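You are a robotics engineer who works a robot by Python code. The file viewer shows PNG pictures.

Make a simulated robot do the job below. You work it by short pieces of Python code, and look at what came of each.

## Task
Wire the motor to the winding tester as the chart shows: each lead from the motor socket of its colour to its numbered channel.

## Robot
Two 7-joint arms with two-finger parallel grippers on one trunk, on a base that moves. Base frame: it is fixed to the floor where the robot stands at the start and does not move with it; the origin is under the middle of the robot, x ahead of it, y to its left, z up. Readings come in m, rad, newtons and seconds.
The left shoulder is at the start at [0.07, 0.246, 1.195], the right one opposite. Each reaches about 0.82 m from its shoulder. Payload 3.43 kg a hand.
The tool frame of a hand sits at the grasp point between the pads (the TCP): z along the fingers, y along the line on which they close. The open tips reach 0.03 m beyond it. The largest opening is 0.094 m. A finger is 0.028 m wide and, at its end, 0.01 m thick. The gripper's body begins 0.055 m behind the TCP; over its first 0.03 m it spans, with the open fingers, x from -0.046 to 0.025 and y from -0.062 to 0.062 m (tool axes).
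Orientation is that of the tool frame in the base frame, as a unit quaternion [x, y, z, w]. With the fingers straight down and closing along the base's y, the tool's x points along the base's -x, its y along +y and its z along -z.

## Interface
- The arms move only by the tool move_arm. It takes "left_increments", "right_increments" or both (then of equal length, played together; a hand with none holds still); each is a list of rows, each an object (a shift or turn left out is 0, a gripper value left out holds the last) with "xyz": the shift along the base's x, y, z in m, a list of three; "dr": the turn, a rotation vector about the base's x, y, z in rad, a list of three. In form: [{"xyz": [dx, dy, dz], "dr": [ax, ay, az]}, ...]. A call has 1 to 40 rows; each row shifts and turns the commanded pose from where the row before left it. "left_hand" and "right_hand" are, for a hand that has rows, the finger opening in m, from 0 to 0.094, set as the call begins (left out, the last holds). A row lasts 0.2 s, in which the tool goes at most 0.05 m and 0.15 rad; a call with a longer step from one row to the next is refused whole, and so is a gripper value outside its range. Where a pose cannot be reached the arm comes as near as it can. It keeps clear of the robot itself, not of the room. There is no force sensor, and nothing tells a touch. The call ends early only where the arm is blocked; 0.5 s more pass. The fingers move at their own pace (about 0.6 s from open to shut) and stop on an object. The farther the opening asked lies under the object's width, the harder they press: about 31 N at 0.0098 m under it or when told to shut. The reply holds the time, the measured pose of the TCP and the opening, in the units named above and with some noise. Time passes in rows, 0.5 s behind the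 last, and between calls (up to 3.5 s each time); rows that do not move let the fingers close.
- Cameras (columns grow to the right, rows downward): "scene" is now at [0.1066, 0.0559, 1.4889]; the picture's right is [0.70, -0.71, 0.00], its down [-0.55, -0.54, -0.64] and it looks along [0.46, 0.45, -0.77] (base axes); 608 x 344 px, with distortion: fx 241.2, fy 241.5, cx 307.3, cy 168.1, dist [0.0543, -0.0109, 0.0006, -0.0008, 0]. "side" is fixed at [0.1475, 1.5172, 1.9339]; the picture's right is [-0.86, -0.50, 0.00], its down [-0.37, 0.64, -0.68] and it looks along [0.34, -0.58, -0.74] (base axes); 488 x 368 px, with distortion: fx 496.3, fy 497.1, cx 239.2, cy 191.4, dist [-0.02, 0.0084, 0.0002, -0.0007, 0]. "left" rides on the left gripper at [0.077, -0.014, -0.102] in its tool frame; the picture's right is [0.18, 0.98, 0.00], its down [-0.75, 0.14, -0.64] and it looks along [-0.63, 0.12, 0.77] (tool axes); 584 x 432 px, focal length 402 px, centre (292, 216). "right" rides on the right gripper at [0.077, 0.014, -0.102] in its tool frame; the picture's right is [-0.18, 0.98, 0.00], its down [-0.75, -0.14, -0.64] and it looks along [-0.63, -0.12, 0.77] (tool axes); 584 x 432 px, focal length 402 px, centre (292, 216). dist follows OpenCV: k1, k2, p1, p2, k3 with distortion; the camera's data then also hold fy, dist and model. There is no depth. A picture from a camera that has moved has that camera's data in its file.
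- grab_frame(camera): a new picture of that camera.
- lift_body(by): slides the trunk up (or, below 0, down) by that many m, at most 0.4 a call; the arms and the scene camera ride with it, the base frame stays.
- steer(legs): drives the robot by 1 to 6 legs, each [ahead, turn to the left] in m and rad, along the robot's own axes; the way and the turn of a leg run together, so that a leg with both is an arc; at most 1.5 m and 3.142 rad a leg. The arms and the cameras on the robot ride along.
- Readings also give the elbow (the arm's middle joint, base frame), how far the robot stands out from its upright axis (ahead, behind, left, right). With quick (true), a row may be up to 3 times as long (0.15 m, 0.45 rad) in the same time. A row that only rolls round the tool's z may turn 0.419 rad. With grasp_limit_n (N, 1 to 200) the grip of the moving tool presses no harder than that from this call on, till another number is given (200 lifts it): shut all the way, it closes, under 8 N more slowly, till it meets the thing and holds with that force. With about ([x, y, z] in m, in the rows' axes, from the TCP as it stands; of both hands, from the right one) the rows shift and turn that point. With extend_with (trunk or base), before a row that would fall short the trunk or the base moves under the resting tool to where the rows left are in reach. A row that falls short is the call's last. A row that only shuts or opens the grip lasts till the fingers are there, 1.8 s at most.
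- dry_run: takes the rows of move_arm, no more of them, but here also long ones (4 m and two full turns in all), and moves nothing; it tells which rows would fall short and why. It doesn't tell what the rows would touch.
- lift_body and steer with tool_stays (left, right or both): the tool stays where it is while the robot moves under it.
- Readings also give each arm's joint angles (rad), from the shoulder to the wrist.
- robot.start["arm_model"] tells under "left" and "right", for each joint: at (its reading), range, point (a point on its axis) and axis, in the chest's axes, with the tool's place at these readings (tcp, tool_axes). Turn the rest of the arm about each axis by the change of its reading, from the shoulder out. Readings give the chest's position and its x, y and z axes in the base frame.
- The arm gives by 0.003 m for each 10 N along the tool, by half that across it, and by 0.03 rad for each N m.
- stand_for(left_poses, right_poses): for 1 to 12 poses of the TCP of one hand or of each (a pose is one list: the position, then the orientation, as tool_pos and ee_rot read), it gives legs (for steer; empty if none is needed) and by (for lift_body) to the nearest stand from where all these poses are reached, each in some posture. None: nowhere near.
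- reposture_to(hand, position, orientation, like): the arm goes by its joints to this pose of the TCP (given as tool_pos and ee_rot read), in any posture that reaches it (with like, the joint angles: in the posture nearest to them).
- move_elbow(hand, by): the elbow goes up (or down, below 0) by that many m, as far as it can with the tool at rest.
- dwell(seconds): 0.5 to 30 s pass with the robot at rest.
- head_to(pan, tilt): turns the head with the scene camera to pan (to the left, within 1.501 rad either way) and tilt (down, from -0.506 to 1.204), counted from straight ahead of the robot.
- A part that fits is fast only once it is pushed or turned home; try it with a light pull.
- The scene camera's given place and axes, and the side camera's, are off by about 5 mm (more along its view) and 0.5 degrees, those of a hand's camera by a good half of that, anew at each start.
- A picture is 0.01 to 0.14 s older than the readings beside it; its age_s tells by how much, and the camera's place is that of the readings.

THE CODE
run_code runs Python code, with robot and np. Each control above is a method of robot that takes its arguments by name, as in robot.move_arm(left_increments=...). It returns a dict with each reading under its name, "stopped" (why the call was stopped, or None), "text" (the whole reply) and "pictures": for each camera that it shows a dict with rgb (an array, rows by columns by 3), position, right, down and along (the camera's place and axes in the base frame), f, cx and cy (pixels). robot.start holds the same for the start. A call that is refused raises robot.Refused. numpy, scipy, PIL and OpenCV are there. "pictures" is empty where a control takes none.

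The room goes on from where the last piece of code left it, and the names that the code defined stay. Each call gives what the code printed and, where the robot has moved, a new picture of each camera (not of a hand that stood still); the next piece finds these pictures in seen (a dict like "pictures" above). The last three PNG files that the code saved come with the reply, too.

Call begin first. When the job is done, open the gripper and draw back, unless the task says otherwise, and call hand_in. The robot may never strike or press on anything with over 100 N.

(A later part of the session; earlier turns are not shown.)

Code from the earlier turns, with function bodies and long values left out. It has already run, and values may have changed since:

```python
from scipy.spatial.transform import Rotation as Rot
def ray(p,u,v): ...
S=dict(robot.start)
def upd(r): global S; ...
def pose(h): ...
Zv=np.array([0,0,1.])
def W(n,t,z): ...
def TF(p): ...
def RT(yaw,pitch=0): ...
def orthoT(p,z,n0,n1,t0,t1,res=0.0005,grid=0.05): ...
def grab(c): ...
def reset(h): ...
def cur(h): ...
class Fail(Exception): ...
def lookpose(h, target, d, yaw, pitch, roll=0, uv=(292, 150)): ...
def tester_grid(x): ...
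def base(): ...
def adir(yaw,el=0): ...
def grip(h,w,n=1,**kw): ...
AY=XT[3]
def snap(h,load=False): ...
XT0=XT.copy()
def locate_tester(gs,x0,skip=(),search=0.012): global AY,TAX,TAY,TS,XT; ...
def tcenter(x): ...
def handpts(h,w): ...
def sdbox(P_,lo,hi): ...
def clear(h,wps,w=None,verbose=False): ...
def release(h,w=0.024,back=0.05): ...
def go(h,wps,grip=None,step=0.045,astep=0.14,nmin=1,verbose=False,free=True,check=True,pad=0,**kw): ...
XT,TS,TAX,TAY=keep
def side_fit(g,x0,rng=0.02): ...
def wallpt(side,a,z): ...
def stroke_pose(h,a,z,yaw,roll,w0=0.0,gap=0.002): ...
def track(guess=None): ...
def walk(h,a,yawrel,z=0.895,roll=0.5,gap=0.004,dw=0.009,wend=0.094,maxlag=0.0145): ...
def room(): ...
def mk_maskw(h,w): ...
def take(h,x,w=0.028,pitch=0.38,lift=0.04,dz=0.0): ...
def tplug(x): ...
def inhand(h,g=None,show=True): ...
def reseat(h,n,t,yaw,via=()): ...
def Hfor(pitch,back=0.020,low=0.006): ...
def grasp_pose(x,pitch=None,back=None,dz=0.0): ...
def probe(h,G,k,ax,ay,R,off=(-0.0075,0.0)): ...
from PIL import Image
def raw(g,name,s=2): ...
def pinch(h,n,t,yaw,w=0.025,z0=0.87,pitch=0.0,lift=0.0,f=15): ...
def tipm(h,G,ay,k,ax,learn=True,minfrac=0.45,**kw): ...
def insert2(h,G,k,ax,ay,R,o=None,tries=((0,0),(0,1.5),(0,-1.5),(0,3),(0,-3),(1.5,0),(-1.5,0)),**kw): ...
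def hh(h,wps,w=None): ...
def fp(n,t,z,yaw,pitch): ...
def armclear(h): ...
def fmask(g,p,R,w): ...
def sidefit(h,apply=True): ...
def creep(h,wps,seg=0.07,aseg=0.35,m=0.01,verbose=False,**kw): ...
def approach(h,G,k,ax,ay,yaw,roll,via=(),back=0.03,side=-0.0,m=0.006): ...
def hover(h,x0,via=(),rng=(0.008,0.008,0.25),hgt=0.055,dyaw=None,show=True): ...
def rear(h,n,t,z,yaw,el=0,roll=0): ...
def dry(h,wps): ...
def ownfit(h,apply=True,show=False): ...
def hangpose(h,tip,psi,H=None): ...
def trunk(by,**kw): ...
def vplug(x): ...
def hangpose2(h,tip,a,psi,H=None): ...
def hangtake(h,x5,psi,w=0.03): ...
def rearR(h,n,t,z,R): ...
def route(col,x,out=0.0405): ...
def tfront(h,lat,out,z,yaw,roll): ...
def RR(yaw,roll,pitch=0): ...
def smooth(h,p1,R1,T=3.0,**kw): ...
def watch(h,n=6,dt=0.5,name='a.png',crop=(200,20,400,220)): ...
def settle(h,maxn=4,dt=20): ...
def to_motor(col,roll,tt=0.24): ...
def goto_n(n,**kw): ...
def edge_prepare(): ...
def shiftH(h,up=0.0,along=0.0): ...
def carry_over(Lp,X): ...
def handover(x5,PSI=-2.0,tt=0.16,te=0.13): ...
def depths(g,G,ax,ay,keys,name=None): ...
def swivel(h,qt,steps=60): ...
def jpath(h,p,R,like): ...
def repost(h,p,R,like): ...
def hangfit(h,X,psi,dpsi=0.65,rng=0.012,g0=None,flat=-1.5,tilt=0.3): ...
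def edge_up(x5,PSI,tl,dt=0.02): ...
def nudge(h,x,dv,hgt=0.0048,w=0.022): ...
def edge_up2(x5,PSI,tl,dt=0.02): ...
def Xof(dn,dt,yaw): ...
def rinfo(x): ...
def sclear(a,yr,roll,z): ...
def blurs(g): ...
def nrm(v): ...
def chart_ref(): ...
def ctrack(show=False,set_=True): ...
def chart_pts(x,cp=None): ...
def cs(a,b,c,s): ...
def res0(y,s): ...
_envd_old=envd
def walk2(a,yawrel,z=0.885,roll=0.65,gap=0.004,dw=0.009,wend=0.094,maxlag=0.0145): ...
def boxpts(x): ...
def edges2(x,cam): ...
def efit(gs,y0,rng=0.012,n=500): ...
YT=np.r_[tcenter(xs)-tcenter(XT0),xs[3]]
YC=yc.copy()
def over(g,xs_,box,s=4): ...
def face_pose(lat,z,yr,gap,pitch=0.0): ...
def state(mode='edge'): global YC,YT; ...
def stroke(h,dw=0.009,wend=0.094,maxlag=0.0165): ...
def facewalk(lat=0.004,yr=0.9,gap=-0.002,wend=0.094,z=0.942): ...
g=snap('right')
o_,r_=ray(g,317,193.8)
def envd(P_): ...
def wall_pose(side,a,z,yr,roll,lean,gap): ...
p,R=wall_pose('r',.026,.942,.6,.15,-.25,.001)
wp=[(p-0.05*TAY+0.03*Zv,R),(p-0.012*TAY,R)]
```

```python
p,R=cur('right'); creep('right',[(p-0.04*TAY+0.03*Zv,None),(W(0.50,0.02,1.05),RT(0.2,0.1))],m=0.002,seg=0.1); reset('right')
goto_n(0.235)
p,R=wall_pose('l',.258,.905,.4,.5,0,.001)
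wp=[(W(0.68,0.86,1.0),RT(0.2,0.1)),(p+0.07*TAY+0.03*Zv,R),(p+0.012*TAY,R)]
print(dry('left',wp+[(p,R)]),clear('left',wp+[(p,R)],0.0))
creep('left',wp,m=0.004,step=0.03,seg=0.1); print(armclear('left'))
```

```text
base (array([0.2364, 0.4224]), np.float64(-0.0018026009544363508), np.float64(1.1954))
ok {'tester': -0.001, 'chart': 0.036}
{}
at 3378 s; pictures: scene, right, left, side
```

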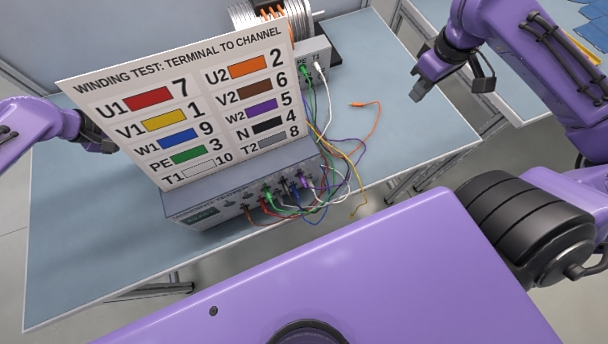

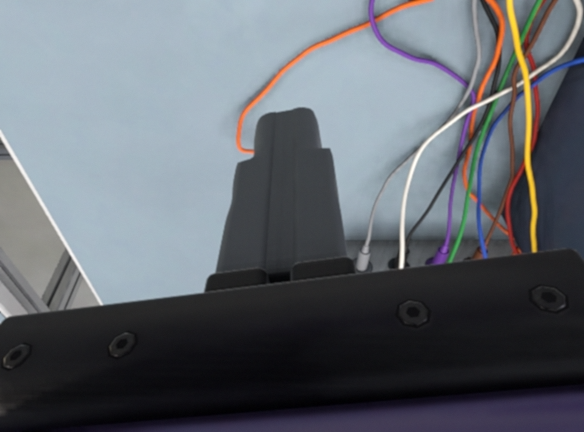

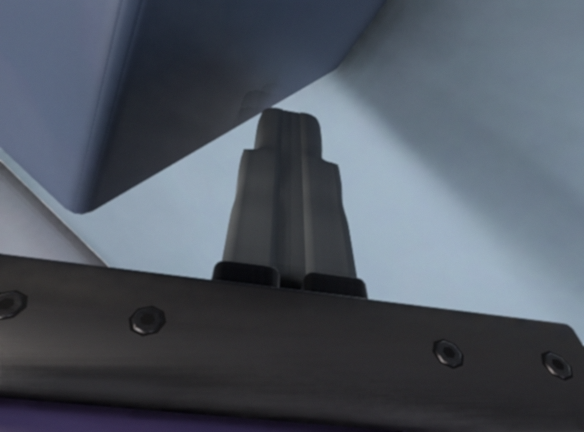

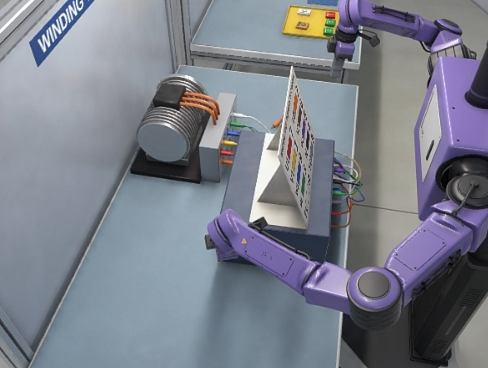

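```python
def lwalk(a,yr,z=.905,roll=.5,gap=0.004,wend=0.094,lean=0.0):
    h='left'; p,R=wall_pose('l',a,z,yr,roll,lean,gap)
    if np.linalg.norm(p-cur(h)[0])>0.05 or (R*cur(h)[1].inv()).magnitude()>0.25:
        creep(h,[(cur(h)[0]+0.025*TAY,None),(p+0.04*TAY,R)],seg=0.1,aseg=0.5,m=0.002,step=0.03)
    cl=clear(h,[(p,R)])
    if any(v<0.008 for k,v in cl.items() if k!='tester'): raise Fail(str(cl))
    go(h,[(p,R)],step=0.01,pad=1,free=False); stroke(h,wend=wend,dw=0.006,maxlag=0.016); grip(h,0.0,2); state()
lwalk(.258,.4)
```

```text
lags [7, 11, 12, 13, 15, 15, 14, 15, 17] w 0.0571 tester [-12.2  60.7] yaw -0.020 (6.6) chart [13.9 61.9] turn 0.036 {'red': 0.527, 'yel': 0.552, 'ora': 0.528, 'bro': 0.525, 'gre': 0.469} gap 0.017
at 3410 s; pictures: scene, left, side
```

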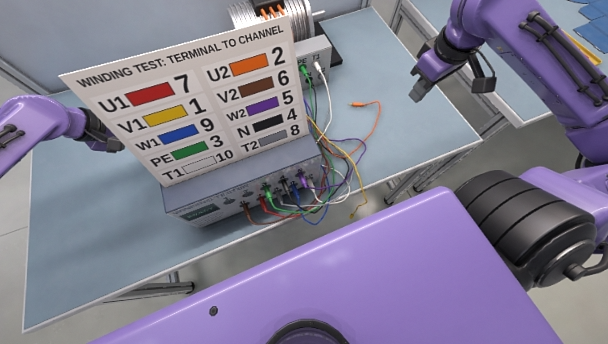

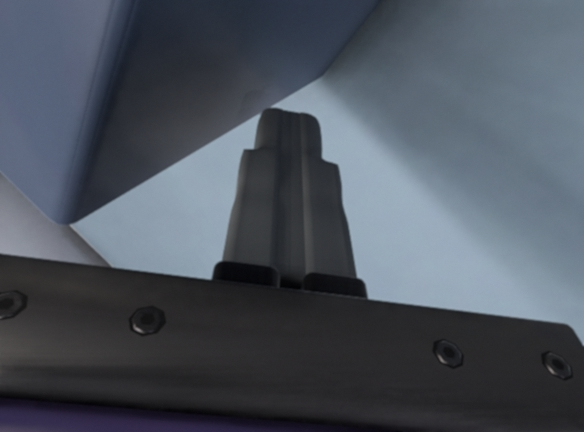

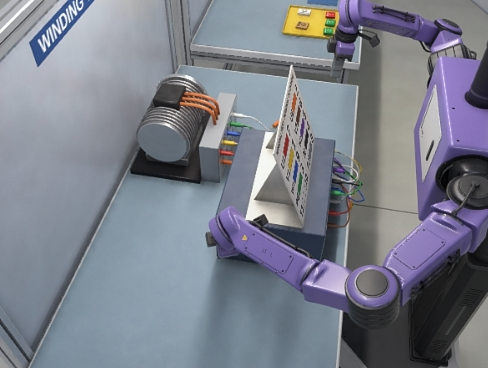

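```python
upd(robot.dwell(seconds=30)); state()
lwalk(.028,-.6,z=.885,roll=.65,gap=0.005)
```

```text
tester [-12.1  61.5] yaw -0.014 (6.7) chart [13.9 62.1] turn 0.036 {'red': 0.525, 'yel': 0.55, 'ora': 0.526, 'bro': 0.524, 'gre': 0.467} gap 0.016
lags [6, 7, 10, 11, 13, 14, 13, 14, 13, 15, 14, 15, 15, 15] w 0.0871 tester [-17.7  52.7] yaw 0.047 (6.7) chart [ 8.1 54.3] turn 0.082 {'red': 0.524, 'yel': 0.546, 'ora': 0.524, 'bro': 0.518, 'gre': 0.458} gap 0.012
at 3479 s; pictures: scene, left, side
```

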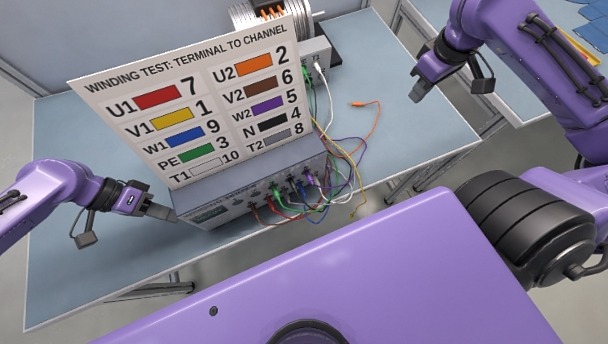

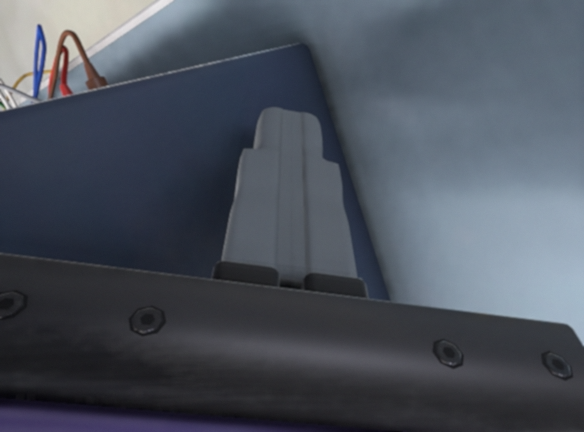

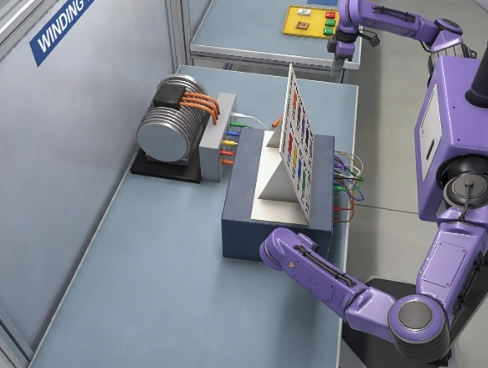

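```python
lwalk(.262,.45,gap=0.006)
if YT[2]>-0.03: lwalk(.262,.45,gap=0.006)
```

```text
lags [8, 8, 10, 13, 14, 14, 13, 14, 15, 17] w 0.063 tester [-14.4  44.2] yaw -0.010 (6.7) chart [14.7 49.3] turn 0.048 {'red': 0.542, 'yel': 0.563, 'ora': 0.542, 'bro': 0.526, 'gre': 0.465} gap 0.017
lags [10, 12, 13, 13, 15, 16, 15, 15, 15, 17] w 0.0628 tester [-8.4 36.4] yaw -0.062 (6.9) chart [23.  42.5] turn 0.005 {'red': 0.557, 'yel': 0.578, 'ora': 0.557, 'bro': 0.536, 'gre': 0.468} gap 0.016
at 3530 s; pictures: scene, left, side
```

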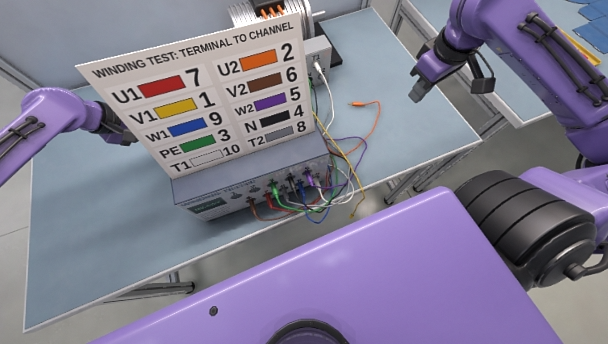

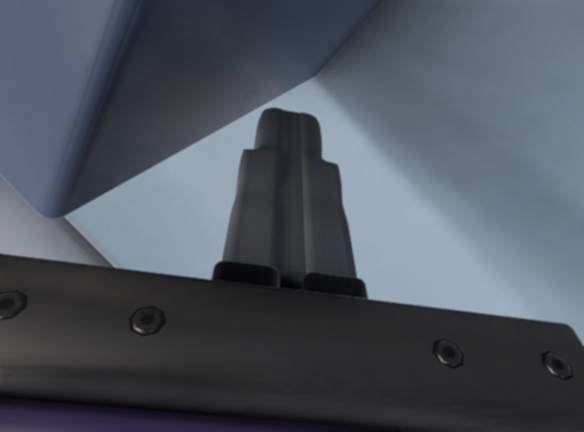

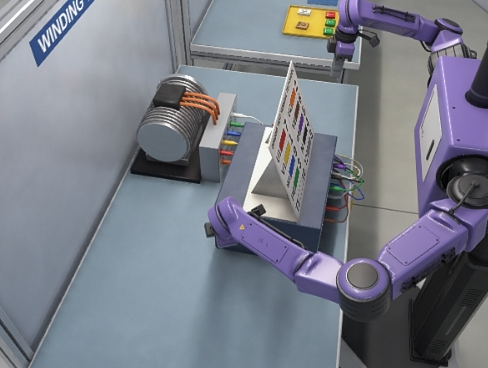

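```python
lwalk(.03,-.7,z=.88,roll=.68,gap=0.005)
creep('left',[(cur('left')[0]+0.04*TAY,None),(W(0.60,0.82,1.0),RT(-0.5,0.1)),(W(0.50,0.98,1.05),RT(-0.5,0.0))],seg=0.12,aseg=0.5,m=0.002); reset('left')
state('side'); state()
over(grab('side'),[XT,XT0],(200,100,380,290),5).save('a.png')
```

```text
lags [6, 9, 10, 12, 12, 12, 13, 15, 15, 14, 14, 14, 14, 14] w 0.0873 tester [-14.4  29.5] yaw -0.008 (6.7) chart [17.7 36.4] turn 0.048 {'red': 0.555, 'yel': 0.576, 'ora': 0.556, 'bro': 0.533, 'gre': 0.461} gap 0.017
tester [-14.7  30.7] yaw -0.009 (8.3) chart [17.7 36.3] turn 0.048 {'red': 0.555, 'yel': 0.575, 'ora': 0.555, 'bro': 0.533, 'gre': 0.462} gap 0.017
tester [-15.   31.7] yaw -0.012 (6.4) chart [17.7 36.3] turn 0.048 {'red': 0.554, 'yel': 0.575, 'ora': 0.555, 'bro': 0.533, 'gre': 0.463} gap 0.018
at 3562 s; pictures: scene, left, side, a.png
```

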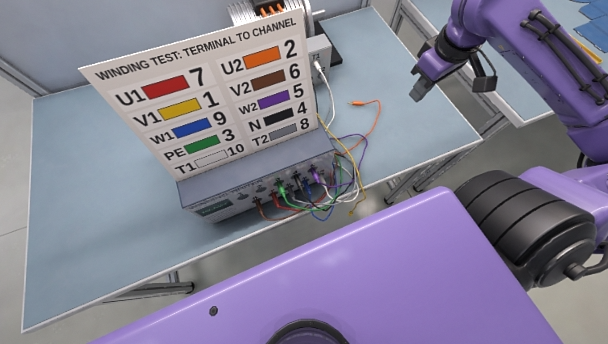

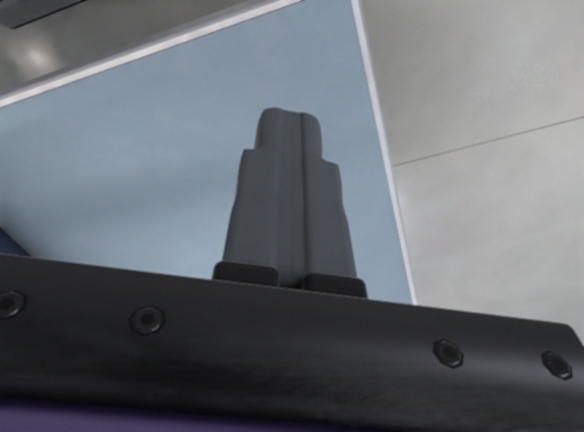

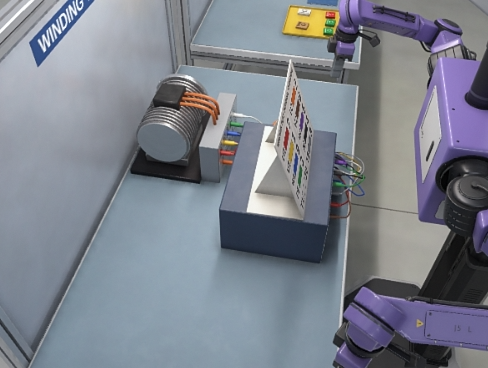

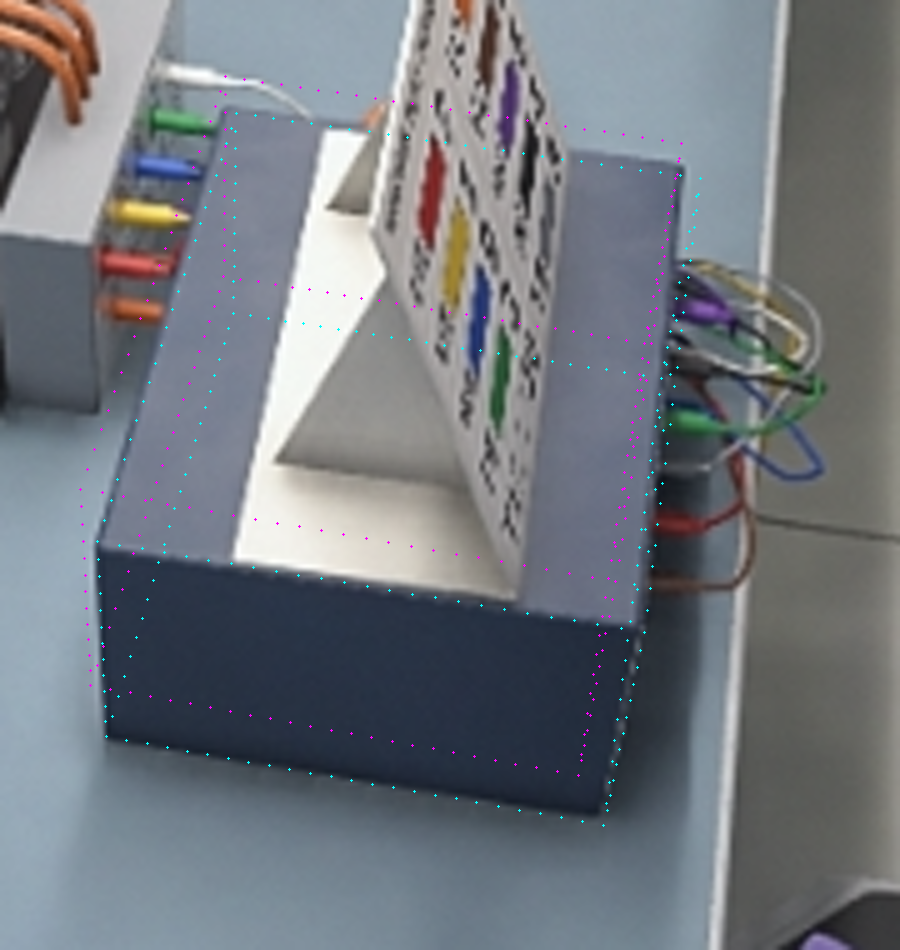

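```python
p,R=lookpose('right',W(0.68,0.13,0.80),0.40,0.0,0.0,uv=(292,70)); p=p+W(0,-0.02,0); print(TF(p),dry('right',[(p,R)]),clear('right',[(p,R)],0.094))
creep('right',[(p,R)],seg=0.12,grip=0.094)
g=snap('right')
Image.fromarray(orthoT(g,0.806,0.45,0.95,-0.15,0.35,res=0.0006)).save('a.png')
Image.fromarray(grab('scene')['rgb'][60:240,240:420]).resize((900,900),Image.BICUBIC).save('b.png')
```

```text
[0.6229 0.1219 1.074 ] ok {}
at 3563 s; pictures: scene, right, side, a.png, b.png
```

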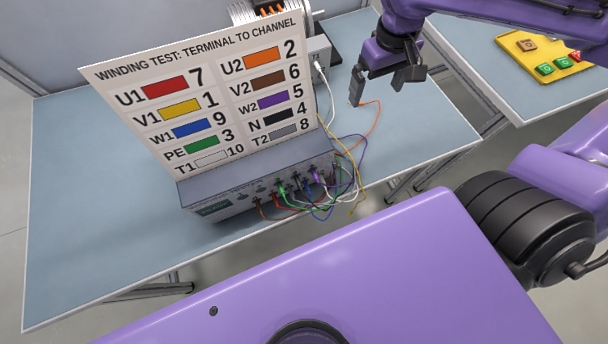

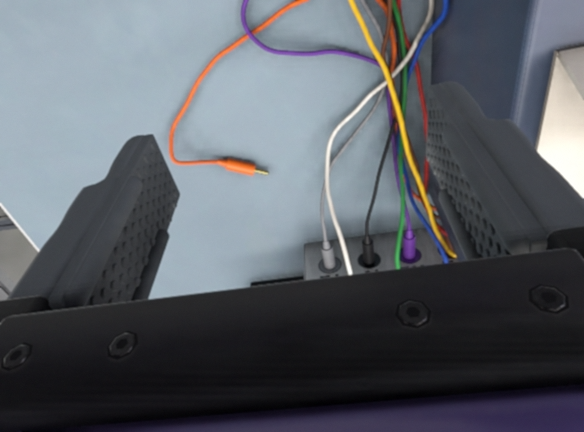

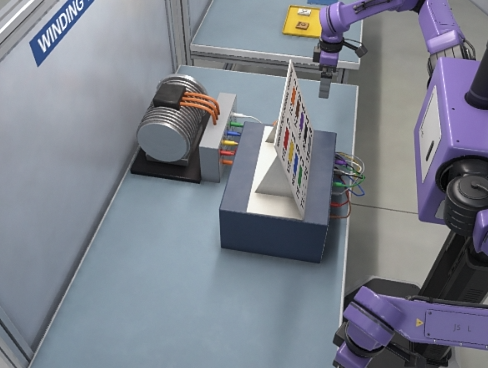

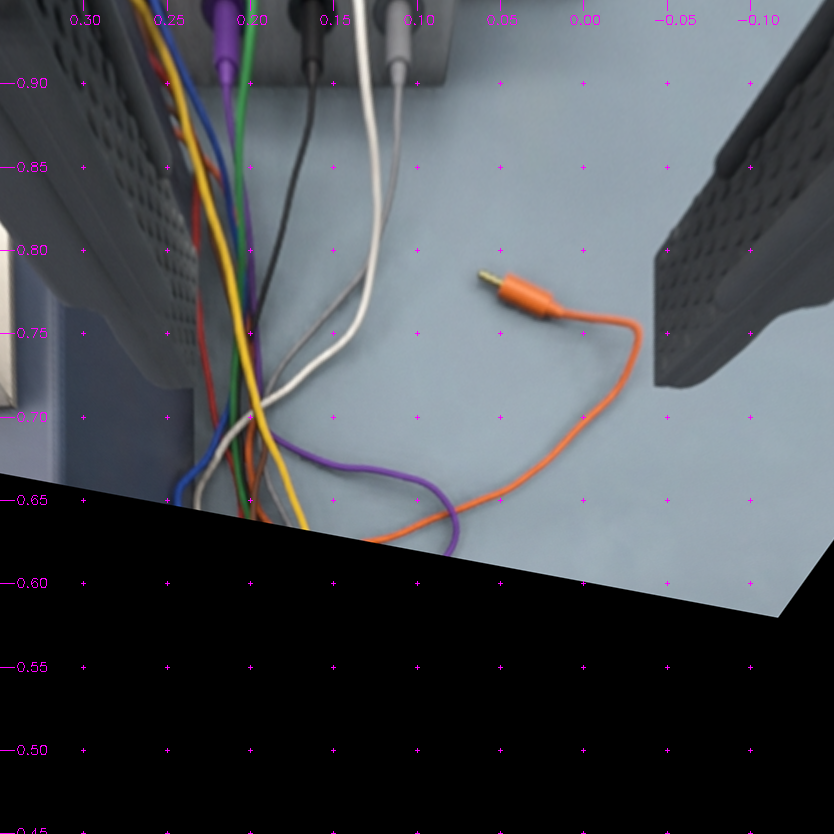

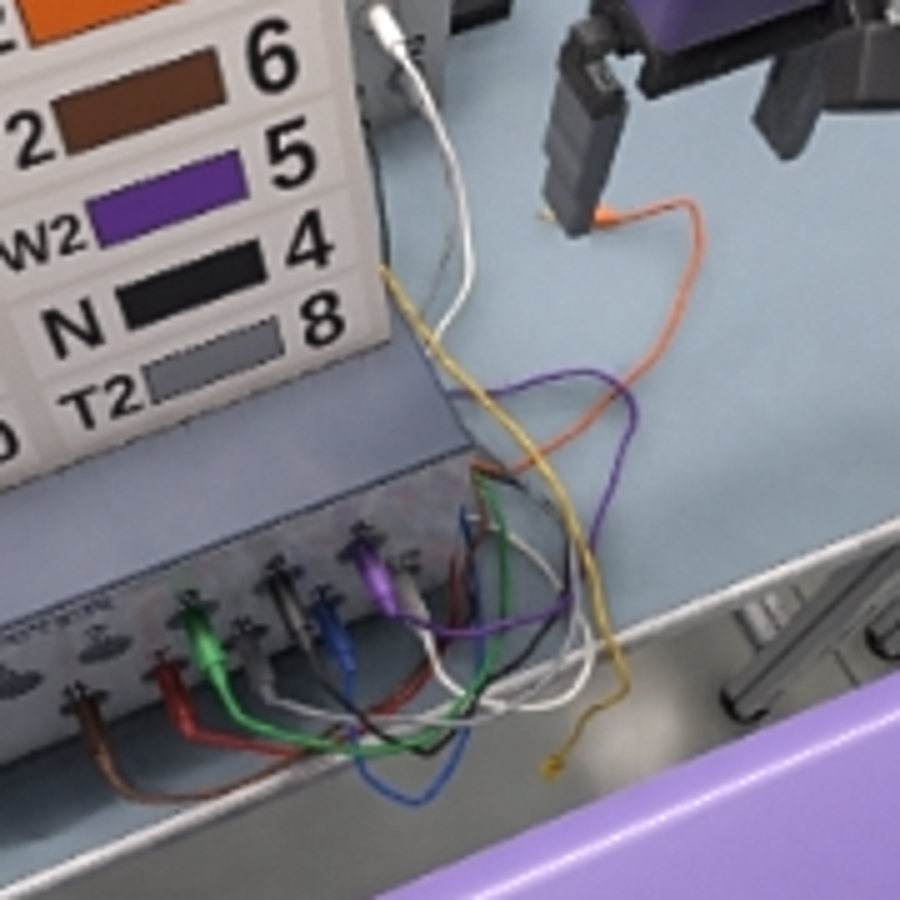

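```python
x5=hover('right',[0.772,0.034,1.1],[(W(0.66,0.02,1.0),RT(0.4,0.2))],dyaw=-0.6)
```

```text
flat [0.7724 0.035  1.1283] 7.98 free [ 0.772   0.035   1.1132  0.808  -0.0726] 8.26
at 3567 s; pictures: scene, right, side, a.png
```

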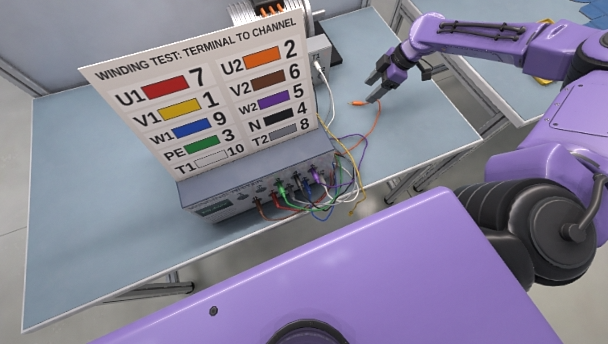

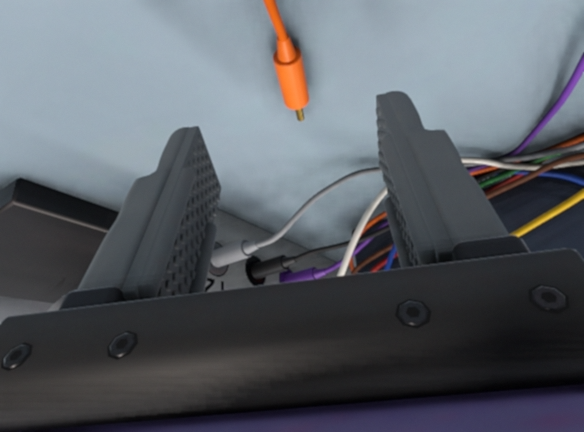

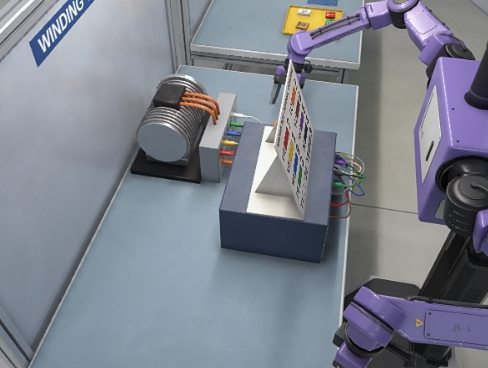

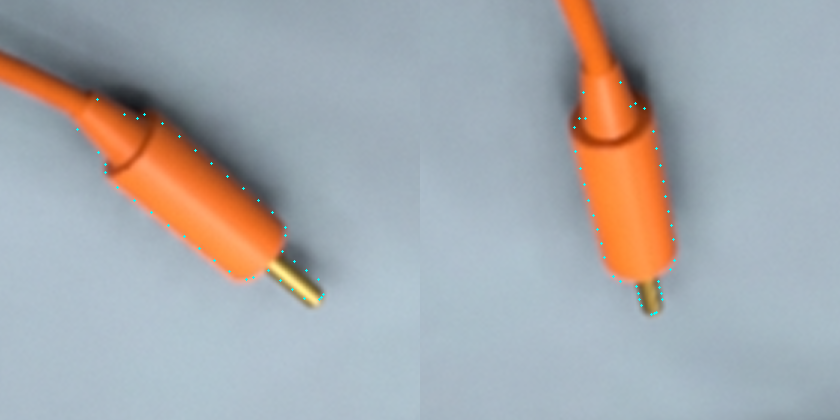

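```python
x5=np.array([0.7722,0.0350,1.12,0.8070,-0.015])
print(take('right',x5,w=.026,lift=.05))
```

```text
width 0.0112 [-0.0292  0.0436  0.44    0.      0.    ]
True
at 3571 s; pictures: scene, right, side, a.png
```

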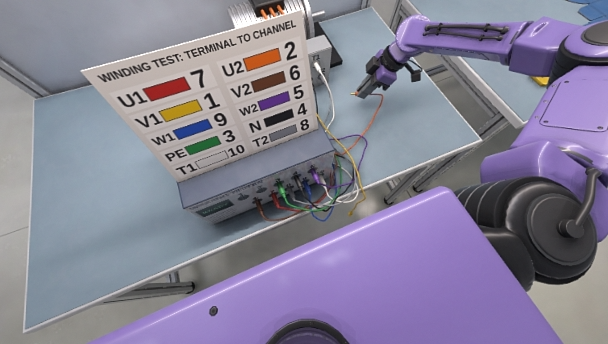

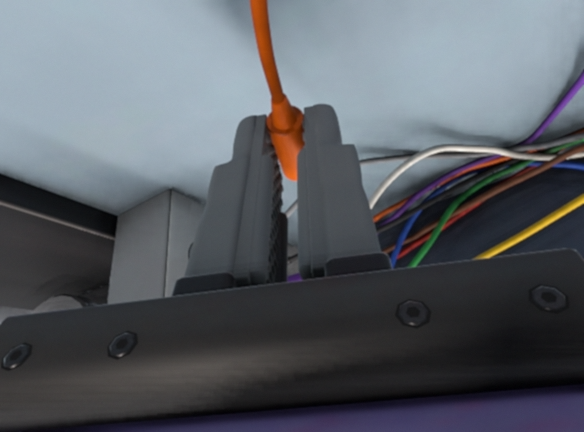

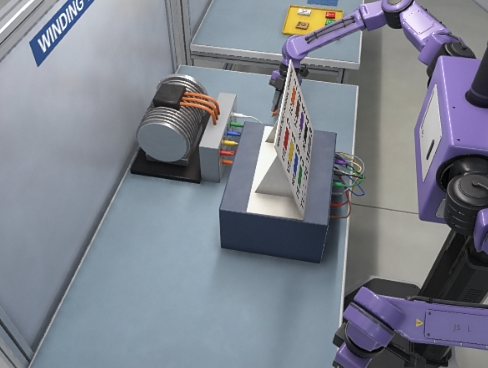

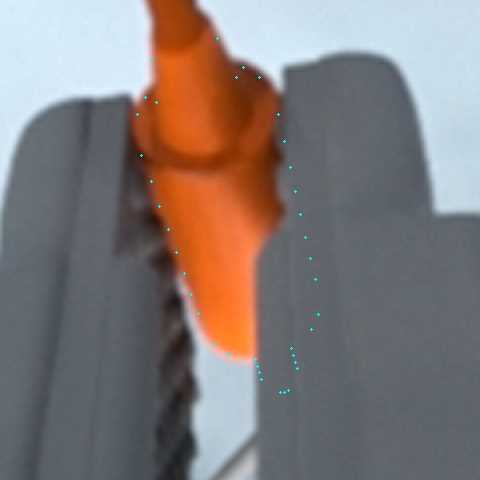

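```python
shiftH('right',0.0002)
creep('right',[rear('right',0.70,-0.03,0.93,1.1,0,0.05),rear('right',0.59,-0.04,0.97,1.1,0,0.1)],seg=0.1,step=0.02)
goto_n(0.09,tool_stays='right')
creep('right',[rear('right',0.50,0.04,0.98,1.1,0,0.1),rear('right',0.47,0.15,0.98,1.0,0,0.1),rear('right',0.465,0.25,0.975,0.8,0,0.1)],seg=0.1,step=0.012)
Image.fromarray(grab('scene')['rgb'][40:220,220:400]).resize((900,900),Image.BICUBIC).save('b.png')
```

```text
base (array([0.0895, 0.4245]), np.float64(-0.000759215219596876), np.float64(1.1937))
at 3591 s; pictures: scene, right, left, side, b.png
```

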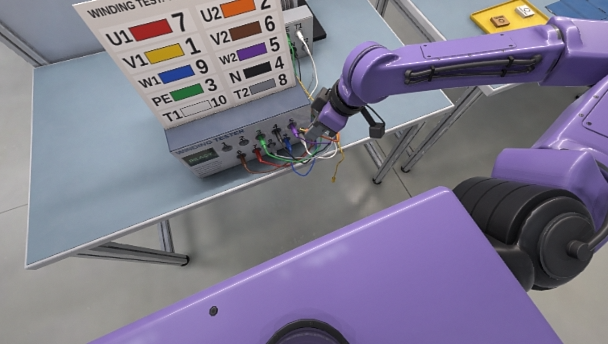

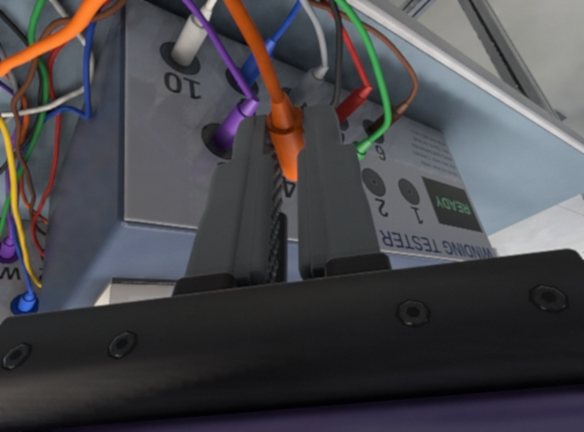

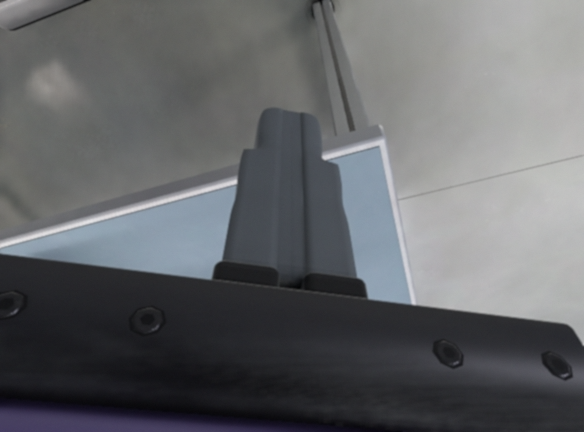

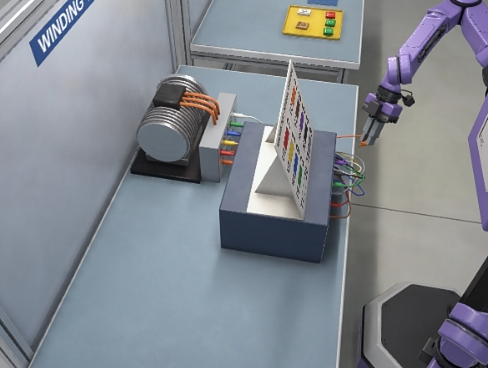

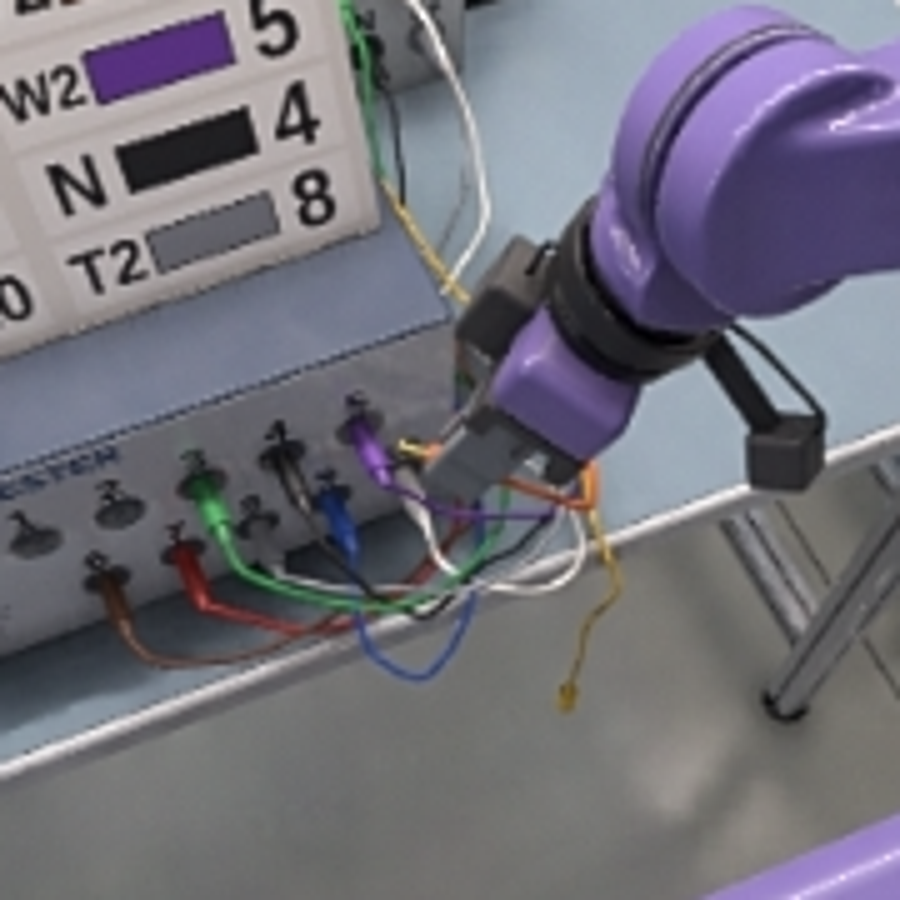

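```python
g1=snap('right')
creep('right',[rear('right',0.465,0.335,0.955,0.3,0,0.1)],seg=0.1,step=0.009)
g2=snap('right')
locate_tester([g1,g2],XT,search=.010); print(np.round((tcenter(XT)-tcenter(XT0))*1000,1),rinfo(XT))
YT=np.r_[tcenter(XT)-tcenter(XT0),XT[3]]
```

```text
tester [0.5662 0.2683 0.8458 0.0055] [10, 5, 9, 2, 1, 10, 9, 7, 2, 6] rms 0.15198724097250835
[-11.9  29.6] ({'red': 0.553, 'yel': 0.572, 'ora': 0.553, 'bro': 0.529, 'gre': 0.456}, 'K', array([0.848, 0.234]), 'gap 0.013')
at 3595 s; pictures: scene, right, side
```

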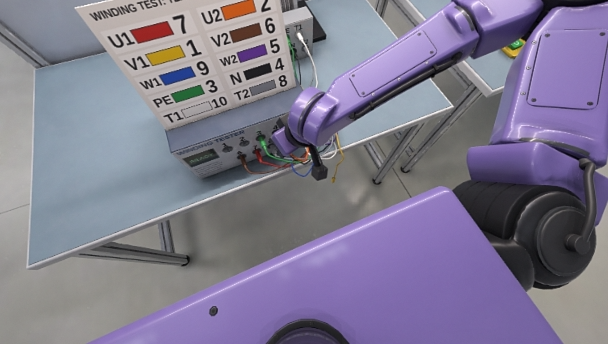

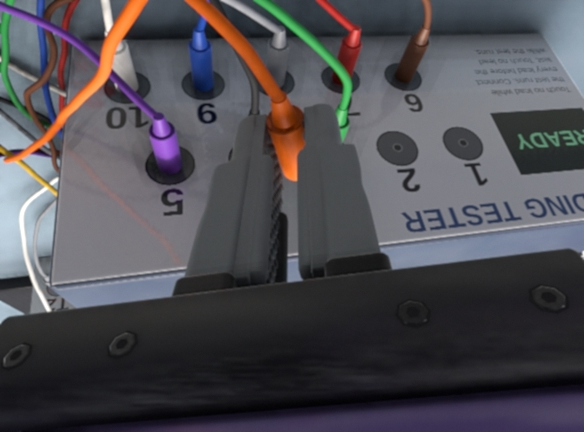

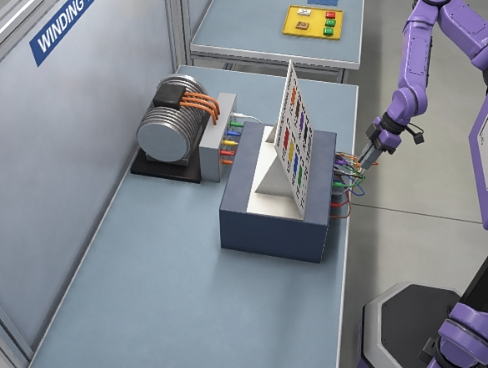

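```python
creep('right',[tfront('right',0.12,0.082,0.942,AY+0.15,0.1)],step=0.007,m=0.005)
Image.fromarray(grab('right')['rgb']).save('a.png')
creep('right',[tfront('right',0.145,0.075,0.93,AY+0.06,0.1)],step=0.005,m=0.004)
Image.fromarray(grab('scene')['rgb'][40:220,220:400]).resize((900,900),Image.BICUBIC).save('b.png')
```

```text
at 3602 s; pictures: scene, right, side, a.png, b.png
```

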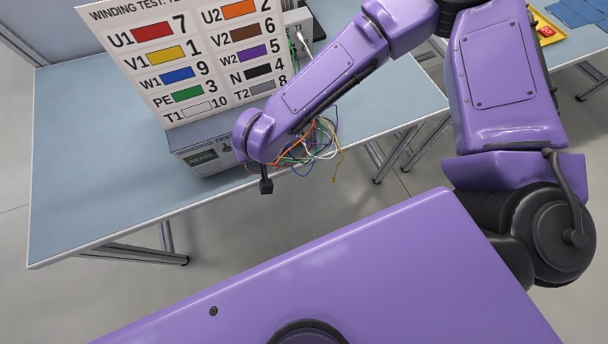

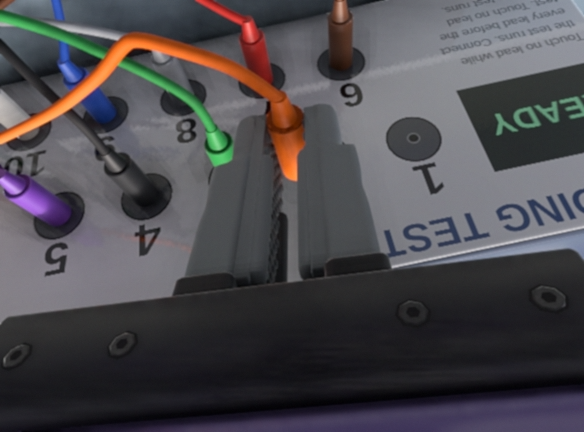

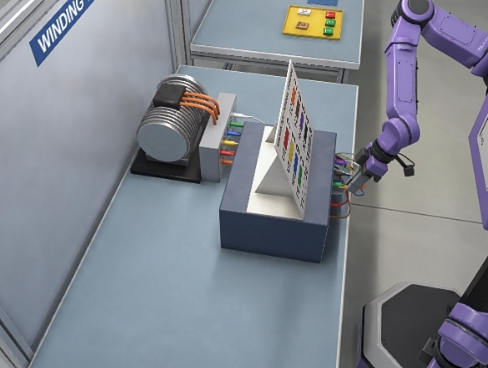

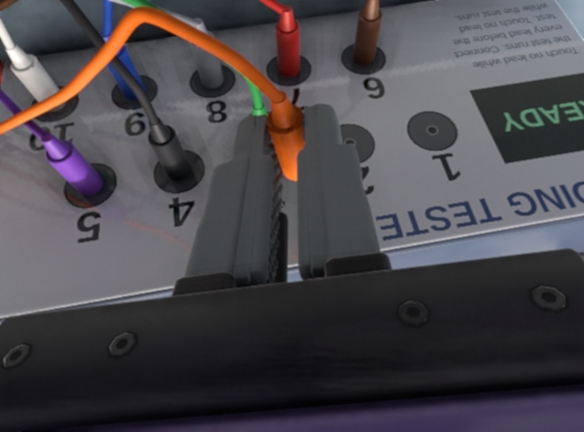

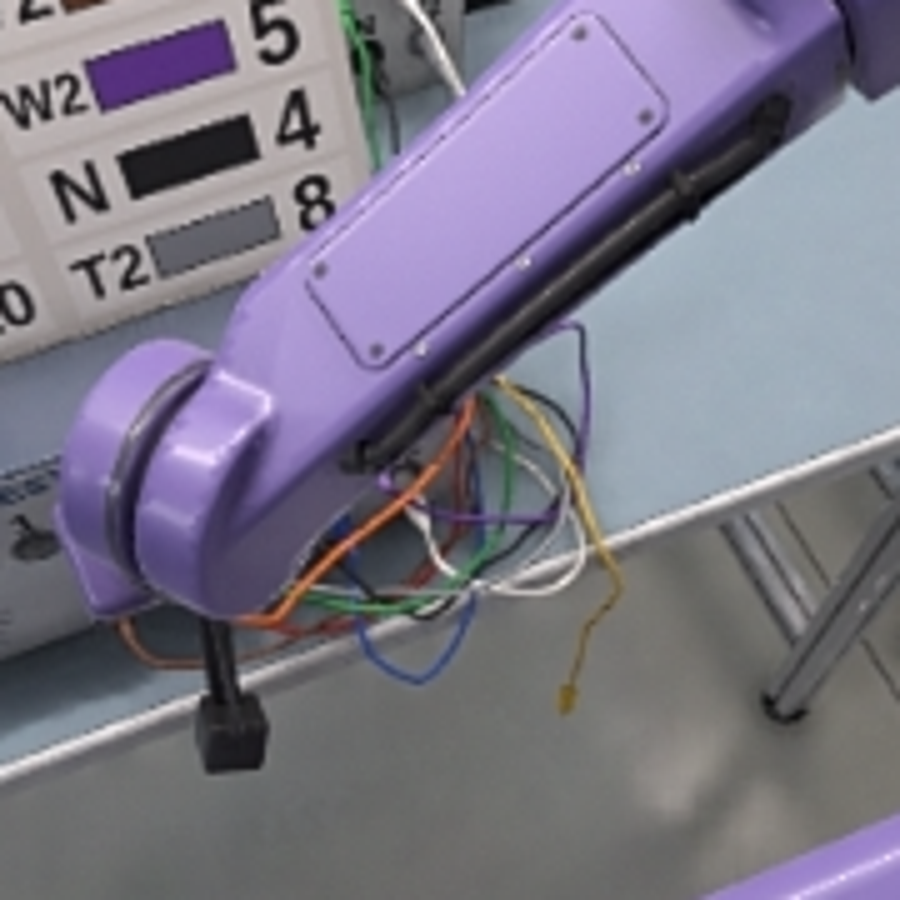

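```python
R,o=approach('right',TS,2,TAX,TAY,AY,0.1,back=0.015,m=0.003)
print(o)
```

```text
clear {'tester': 0.004}
pnp [5, 4, 8, 6, 1] [ 0.19 -0.67  0.09] [-0.0003 -0.0006 -0.0001] rms 0.03
approach [-14.79  -0.05   1.37] 5
[-0.0002 -0.     -0.0014]
at 3604 s; pictures: scene, right, side
```

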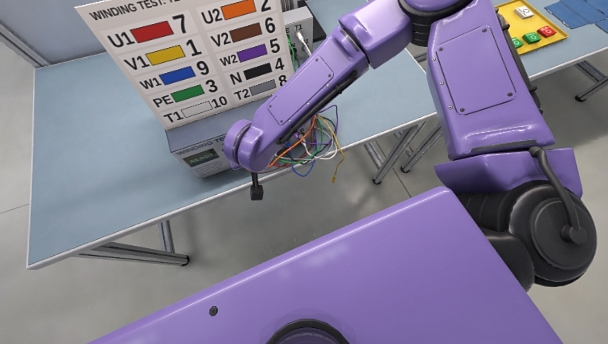

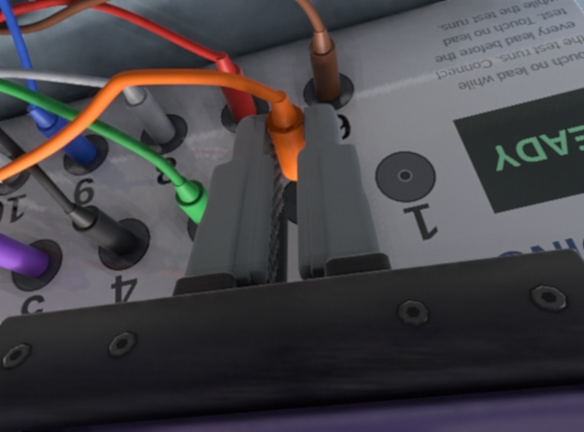

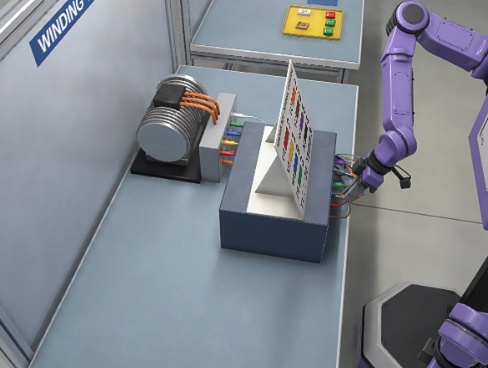

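```python
r=insert2('right',TS,2,TAX,TAY,R,o=o*0.5); print(r)
```

```text
aligned? [-4.96 -0.32  0.09] 5
 try 0 0 [ 4.51 -0.07 -0.56] 7
  cmd 9 real [ 5.91 -0.06 -0.54] 6 rot [ 0.002  0.004 -0.001] 0.0112
  cmd 13 real [10.23 -0.11 -0.44] 7 rot [ 0.004  0.005 -0.001] 0.0112
  cmd 17 real [11.61 -0.12 -0.39] 7 rot [0.004 0.009 0.001] 0.0112
  cmd 20 real [12.87 -0.06 -0.5 ] 6 rot [ 0.002  0.013 -0.001] 0.0112
  cmd 22.5 real [16.95 -0.1  -0.38] 7 rot [ 0.003  0.011 -0.001] 0.0112
  cmd 24.5 real [17.16 -0.12 -0.32] 7 rot [ 0.002  0.012 -0.   ] 0.0112
 relaxed 17.28, light pull: depth [17.31 -0.21  0.06]
 seated 2 17.16
True
at 3612 s; pictures: scene, right, side
```

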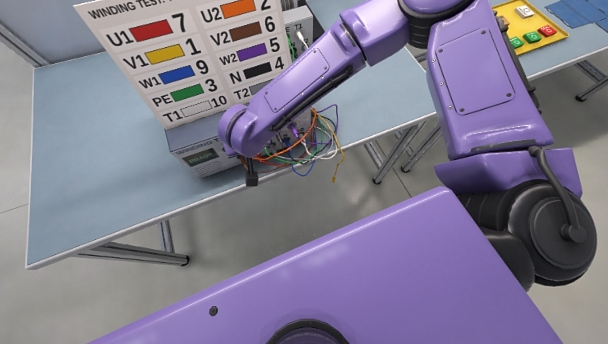

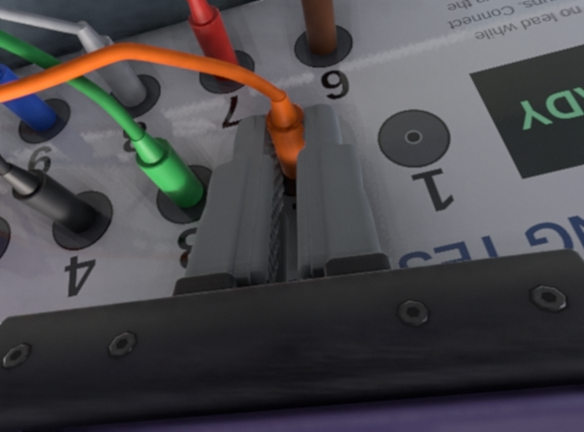

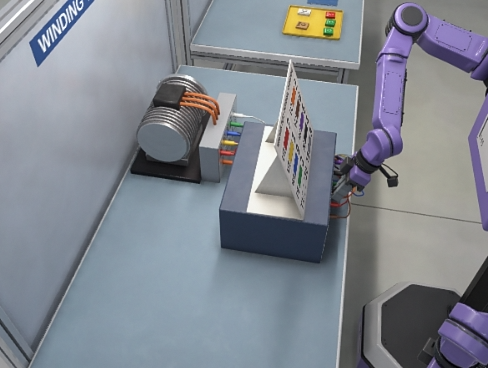

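```python
release('right',back=0.06)
Image.fromarray(grab('right')['rgb']).save('a.png')
creep('right',[(W(0.47,0.40,1.01),RT(AY,0.3)),(W(0.46,0.28,1.03),RT(0.1,0.1)),(W(0.47,0.06,1.02),RT(0.4,0.0))],seg=0.12)
Image.fromarray(grab('scene')['rgb'][40:220,220:400]).resize((900,900),Image.BICUBIC).save('b.png')
goto_n(0.112)
creep('right',[(W(0.44,0.02,0.90),RT(0.6,0.0)),(W(0.37,0.04,0.80),RT(1.0,0.0)),(W(0.34,0.08,0.72),RT(2.0,0.0))],seg=0.15,aseg=0.6,grip=0.06)
trunk(1.045-base()[2]); print(np.round(S['right_joint angles'],2),TF(pose('left')[0]))
```

```text
base (array([0.1123, 0.4246]), np.float64(-0.0007271653096680986), np.float64(1.1925))
trunk 1.0443
[ 2.33  1.91 -0.13  2.2  -2.12 -1.21 -0.91] [0.3764 0.9798 0.9007]
at 3632 s; pictures: scene, right, left, side, a.png, b.png
```

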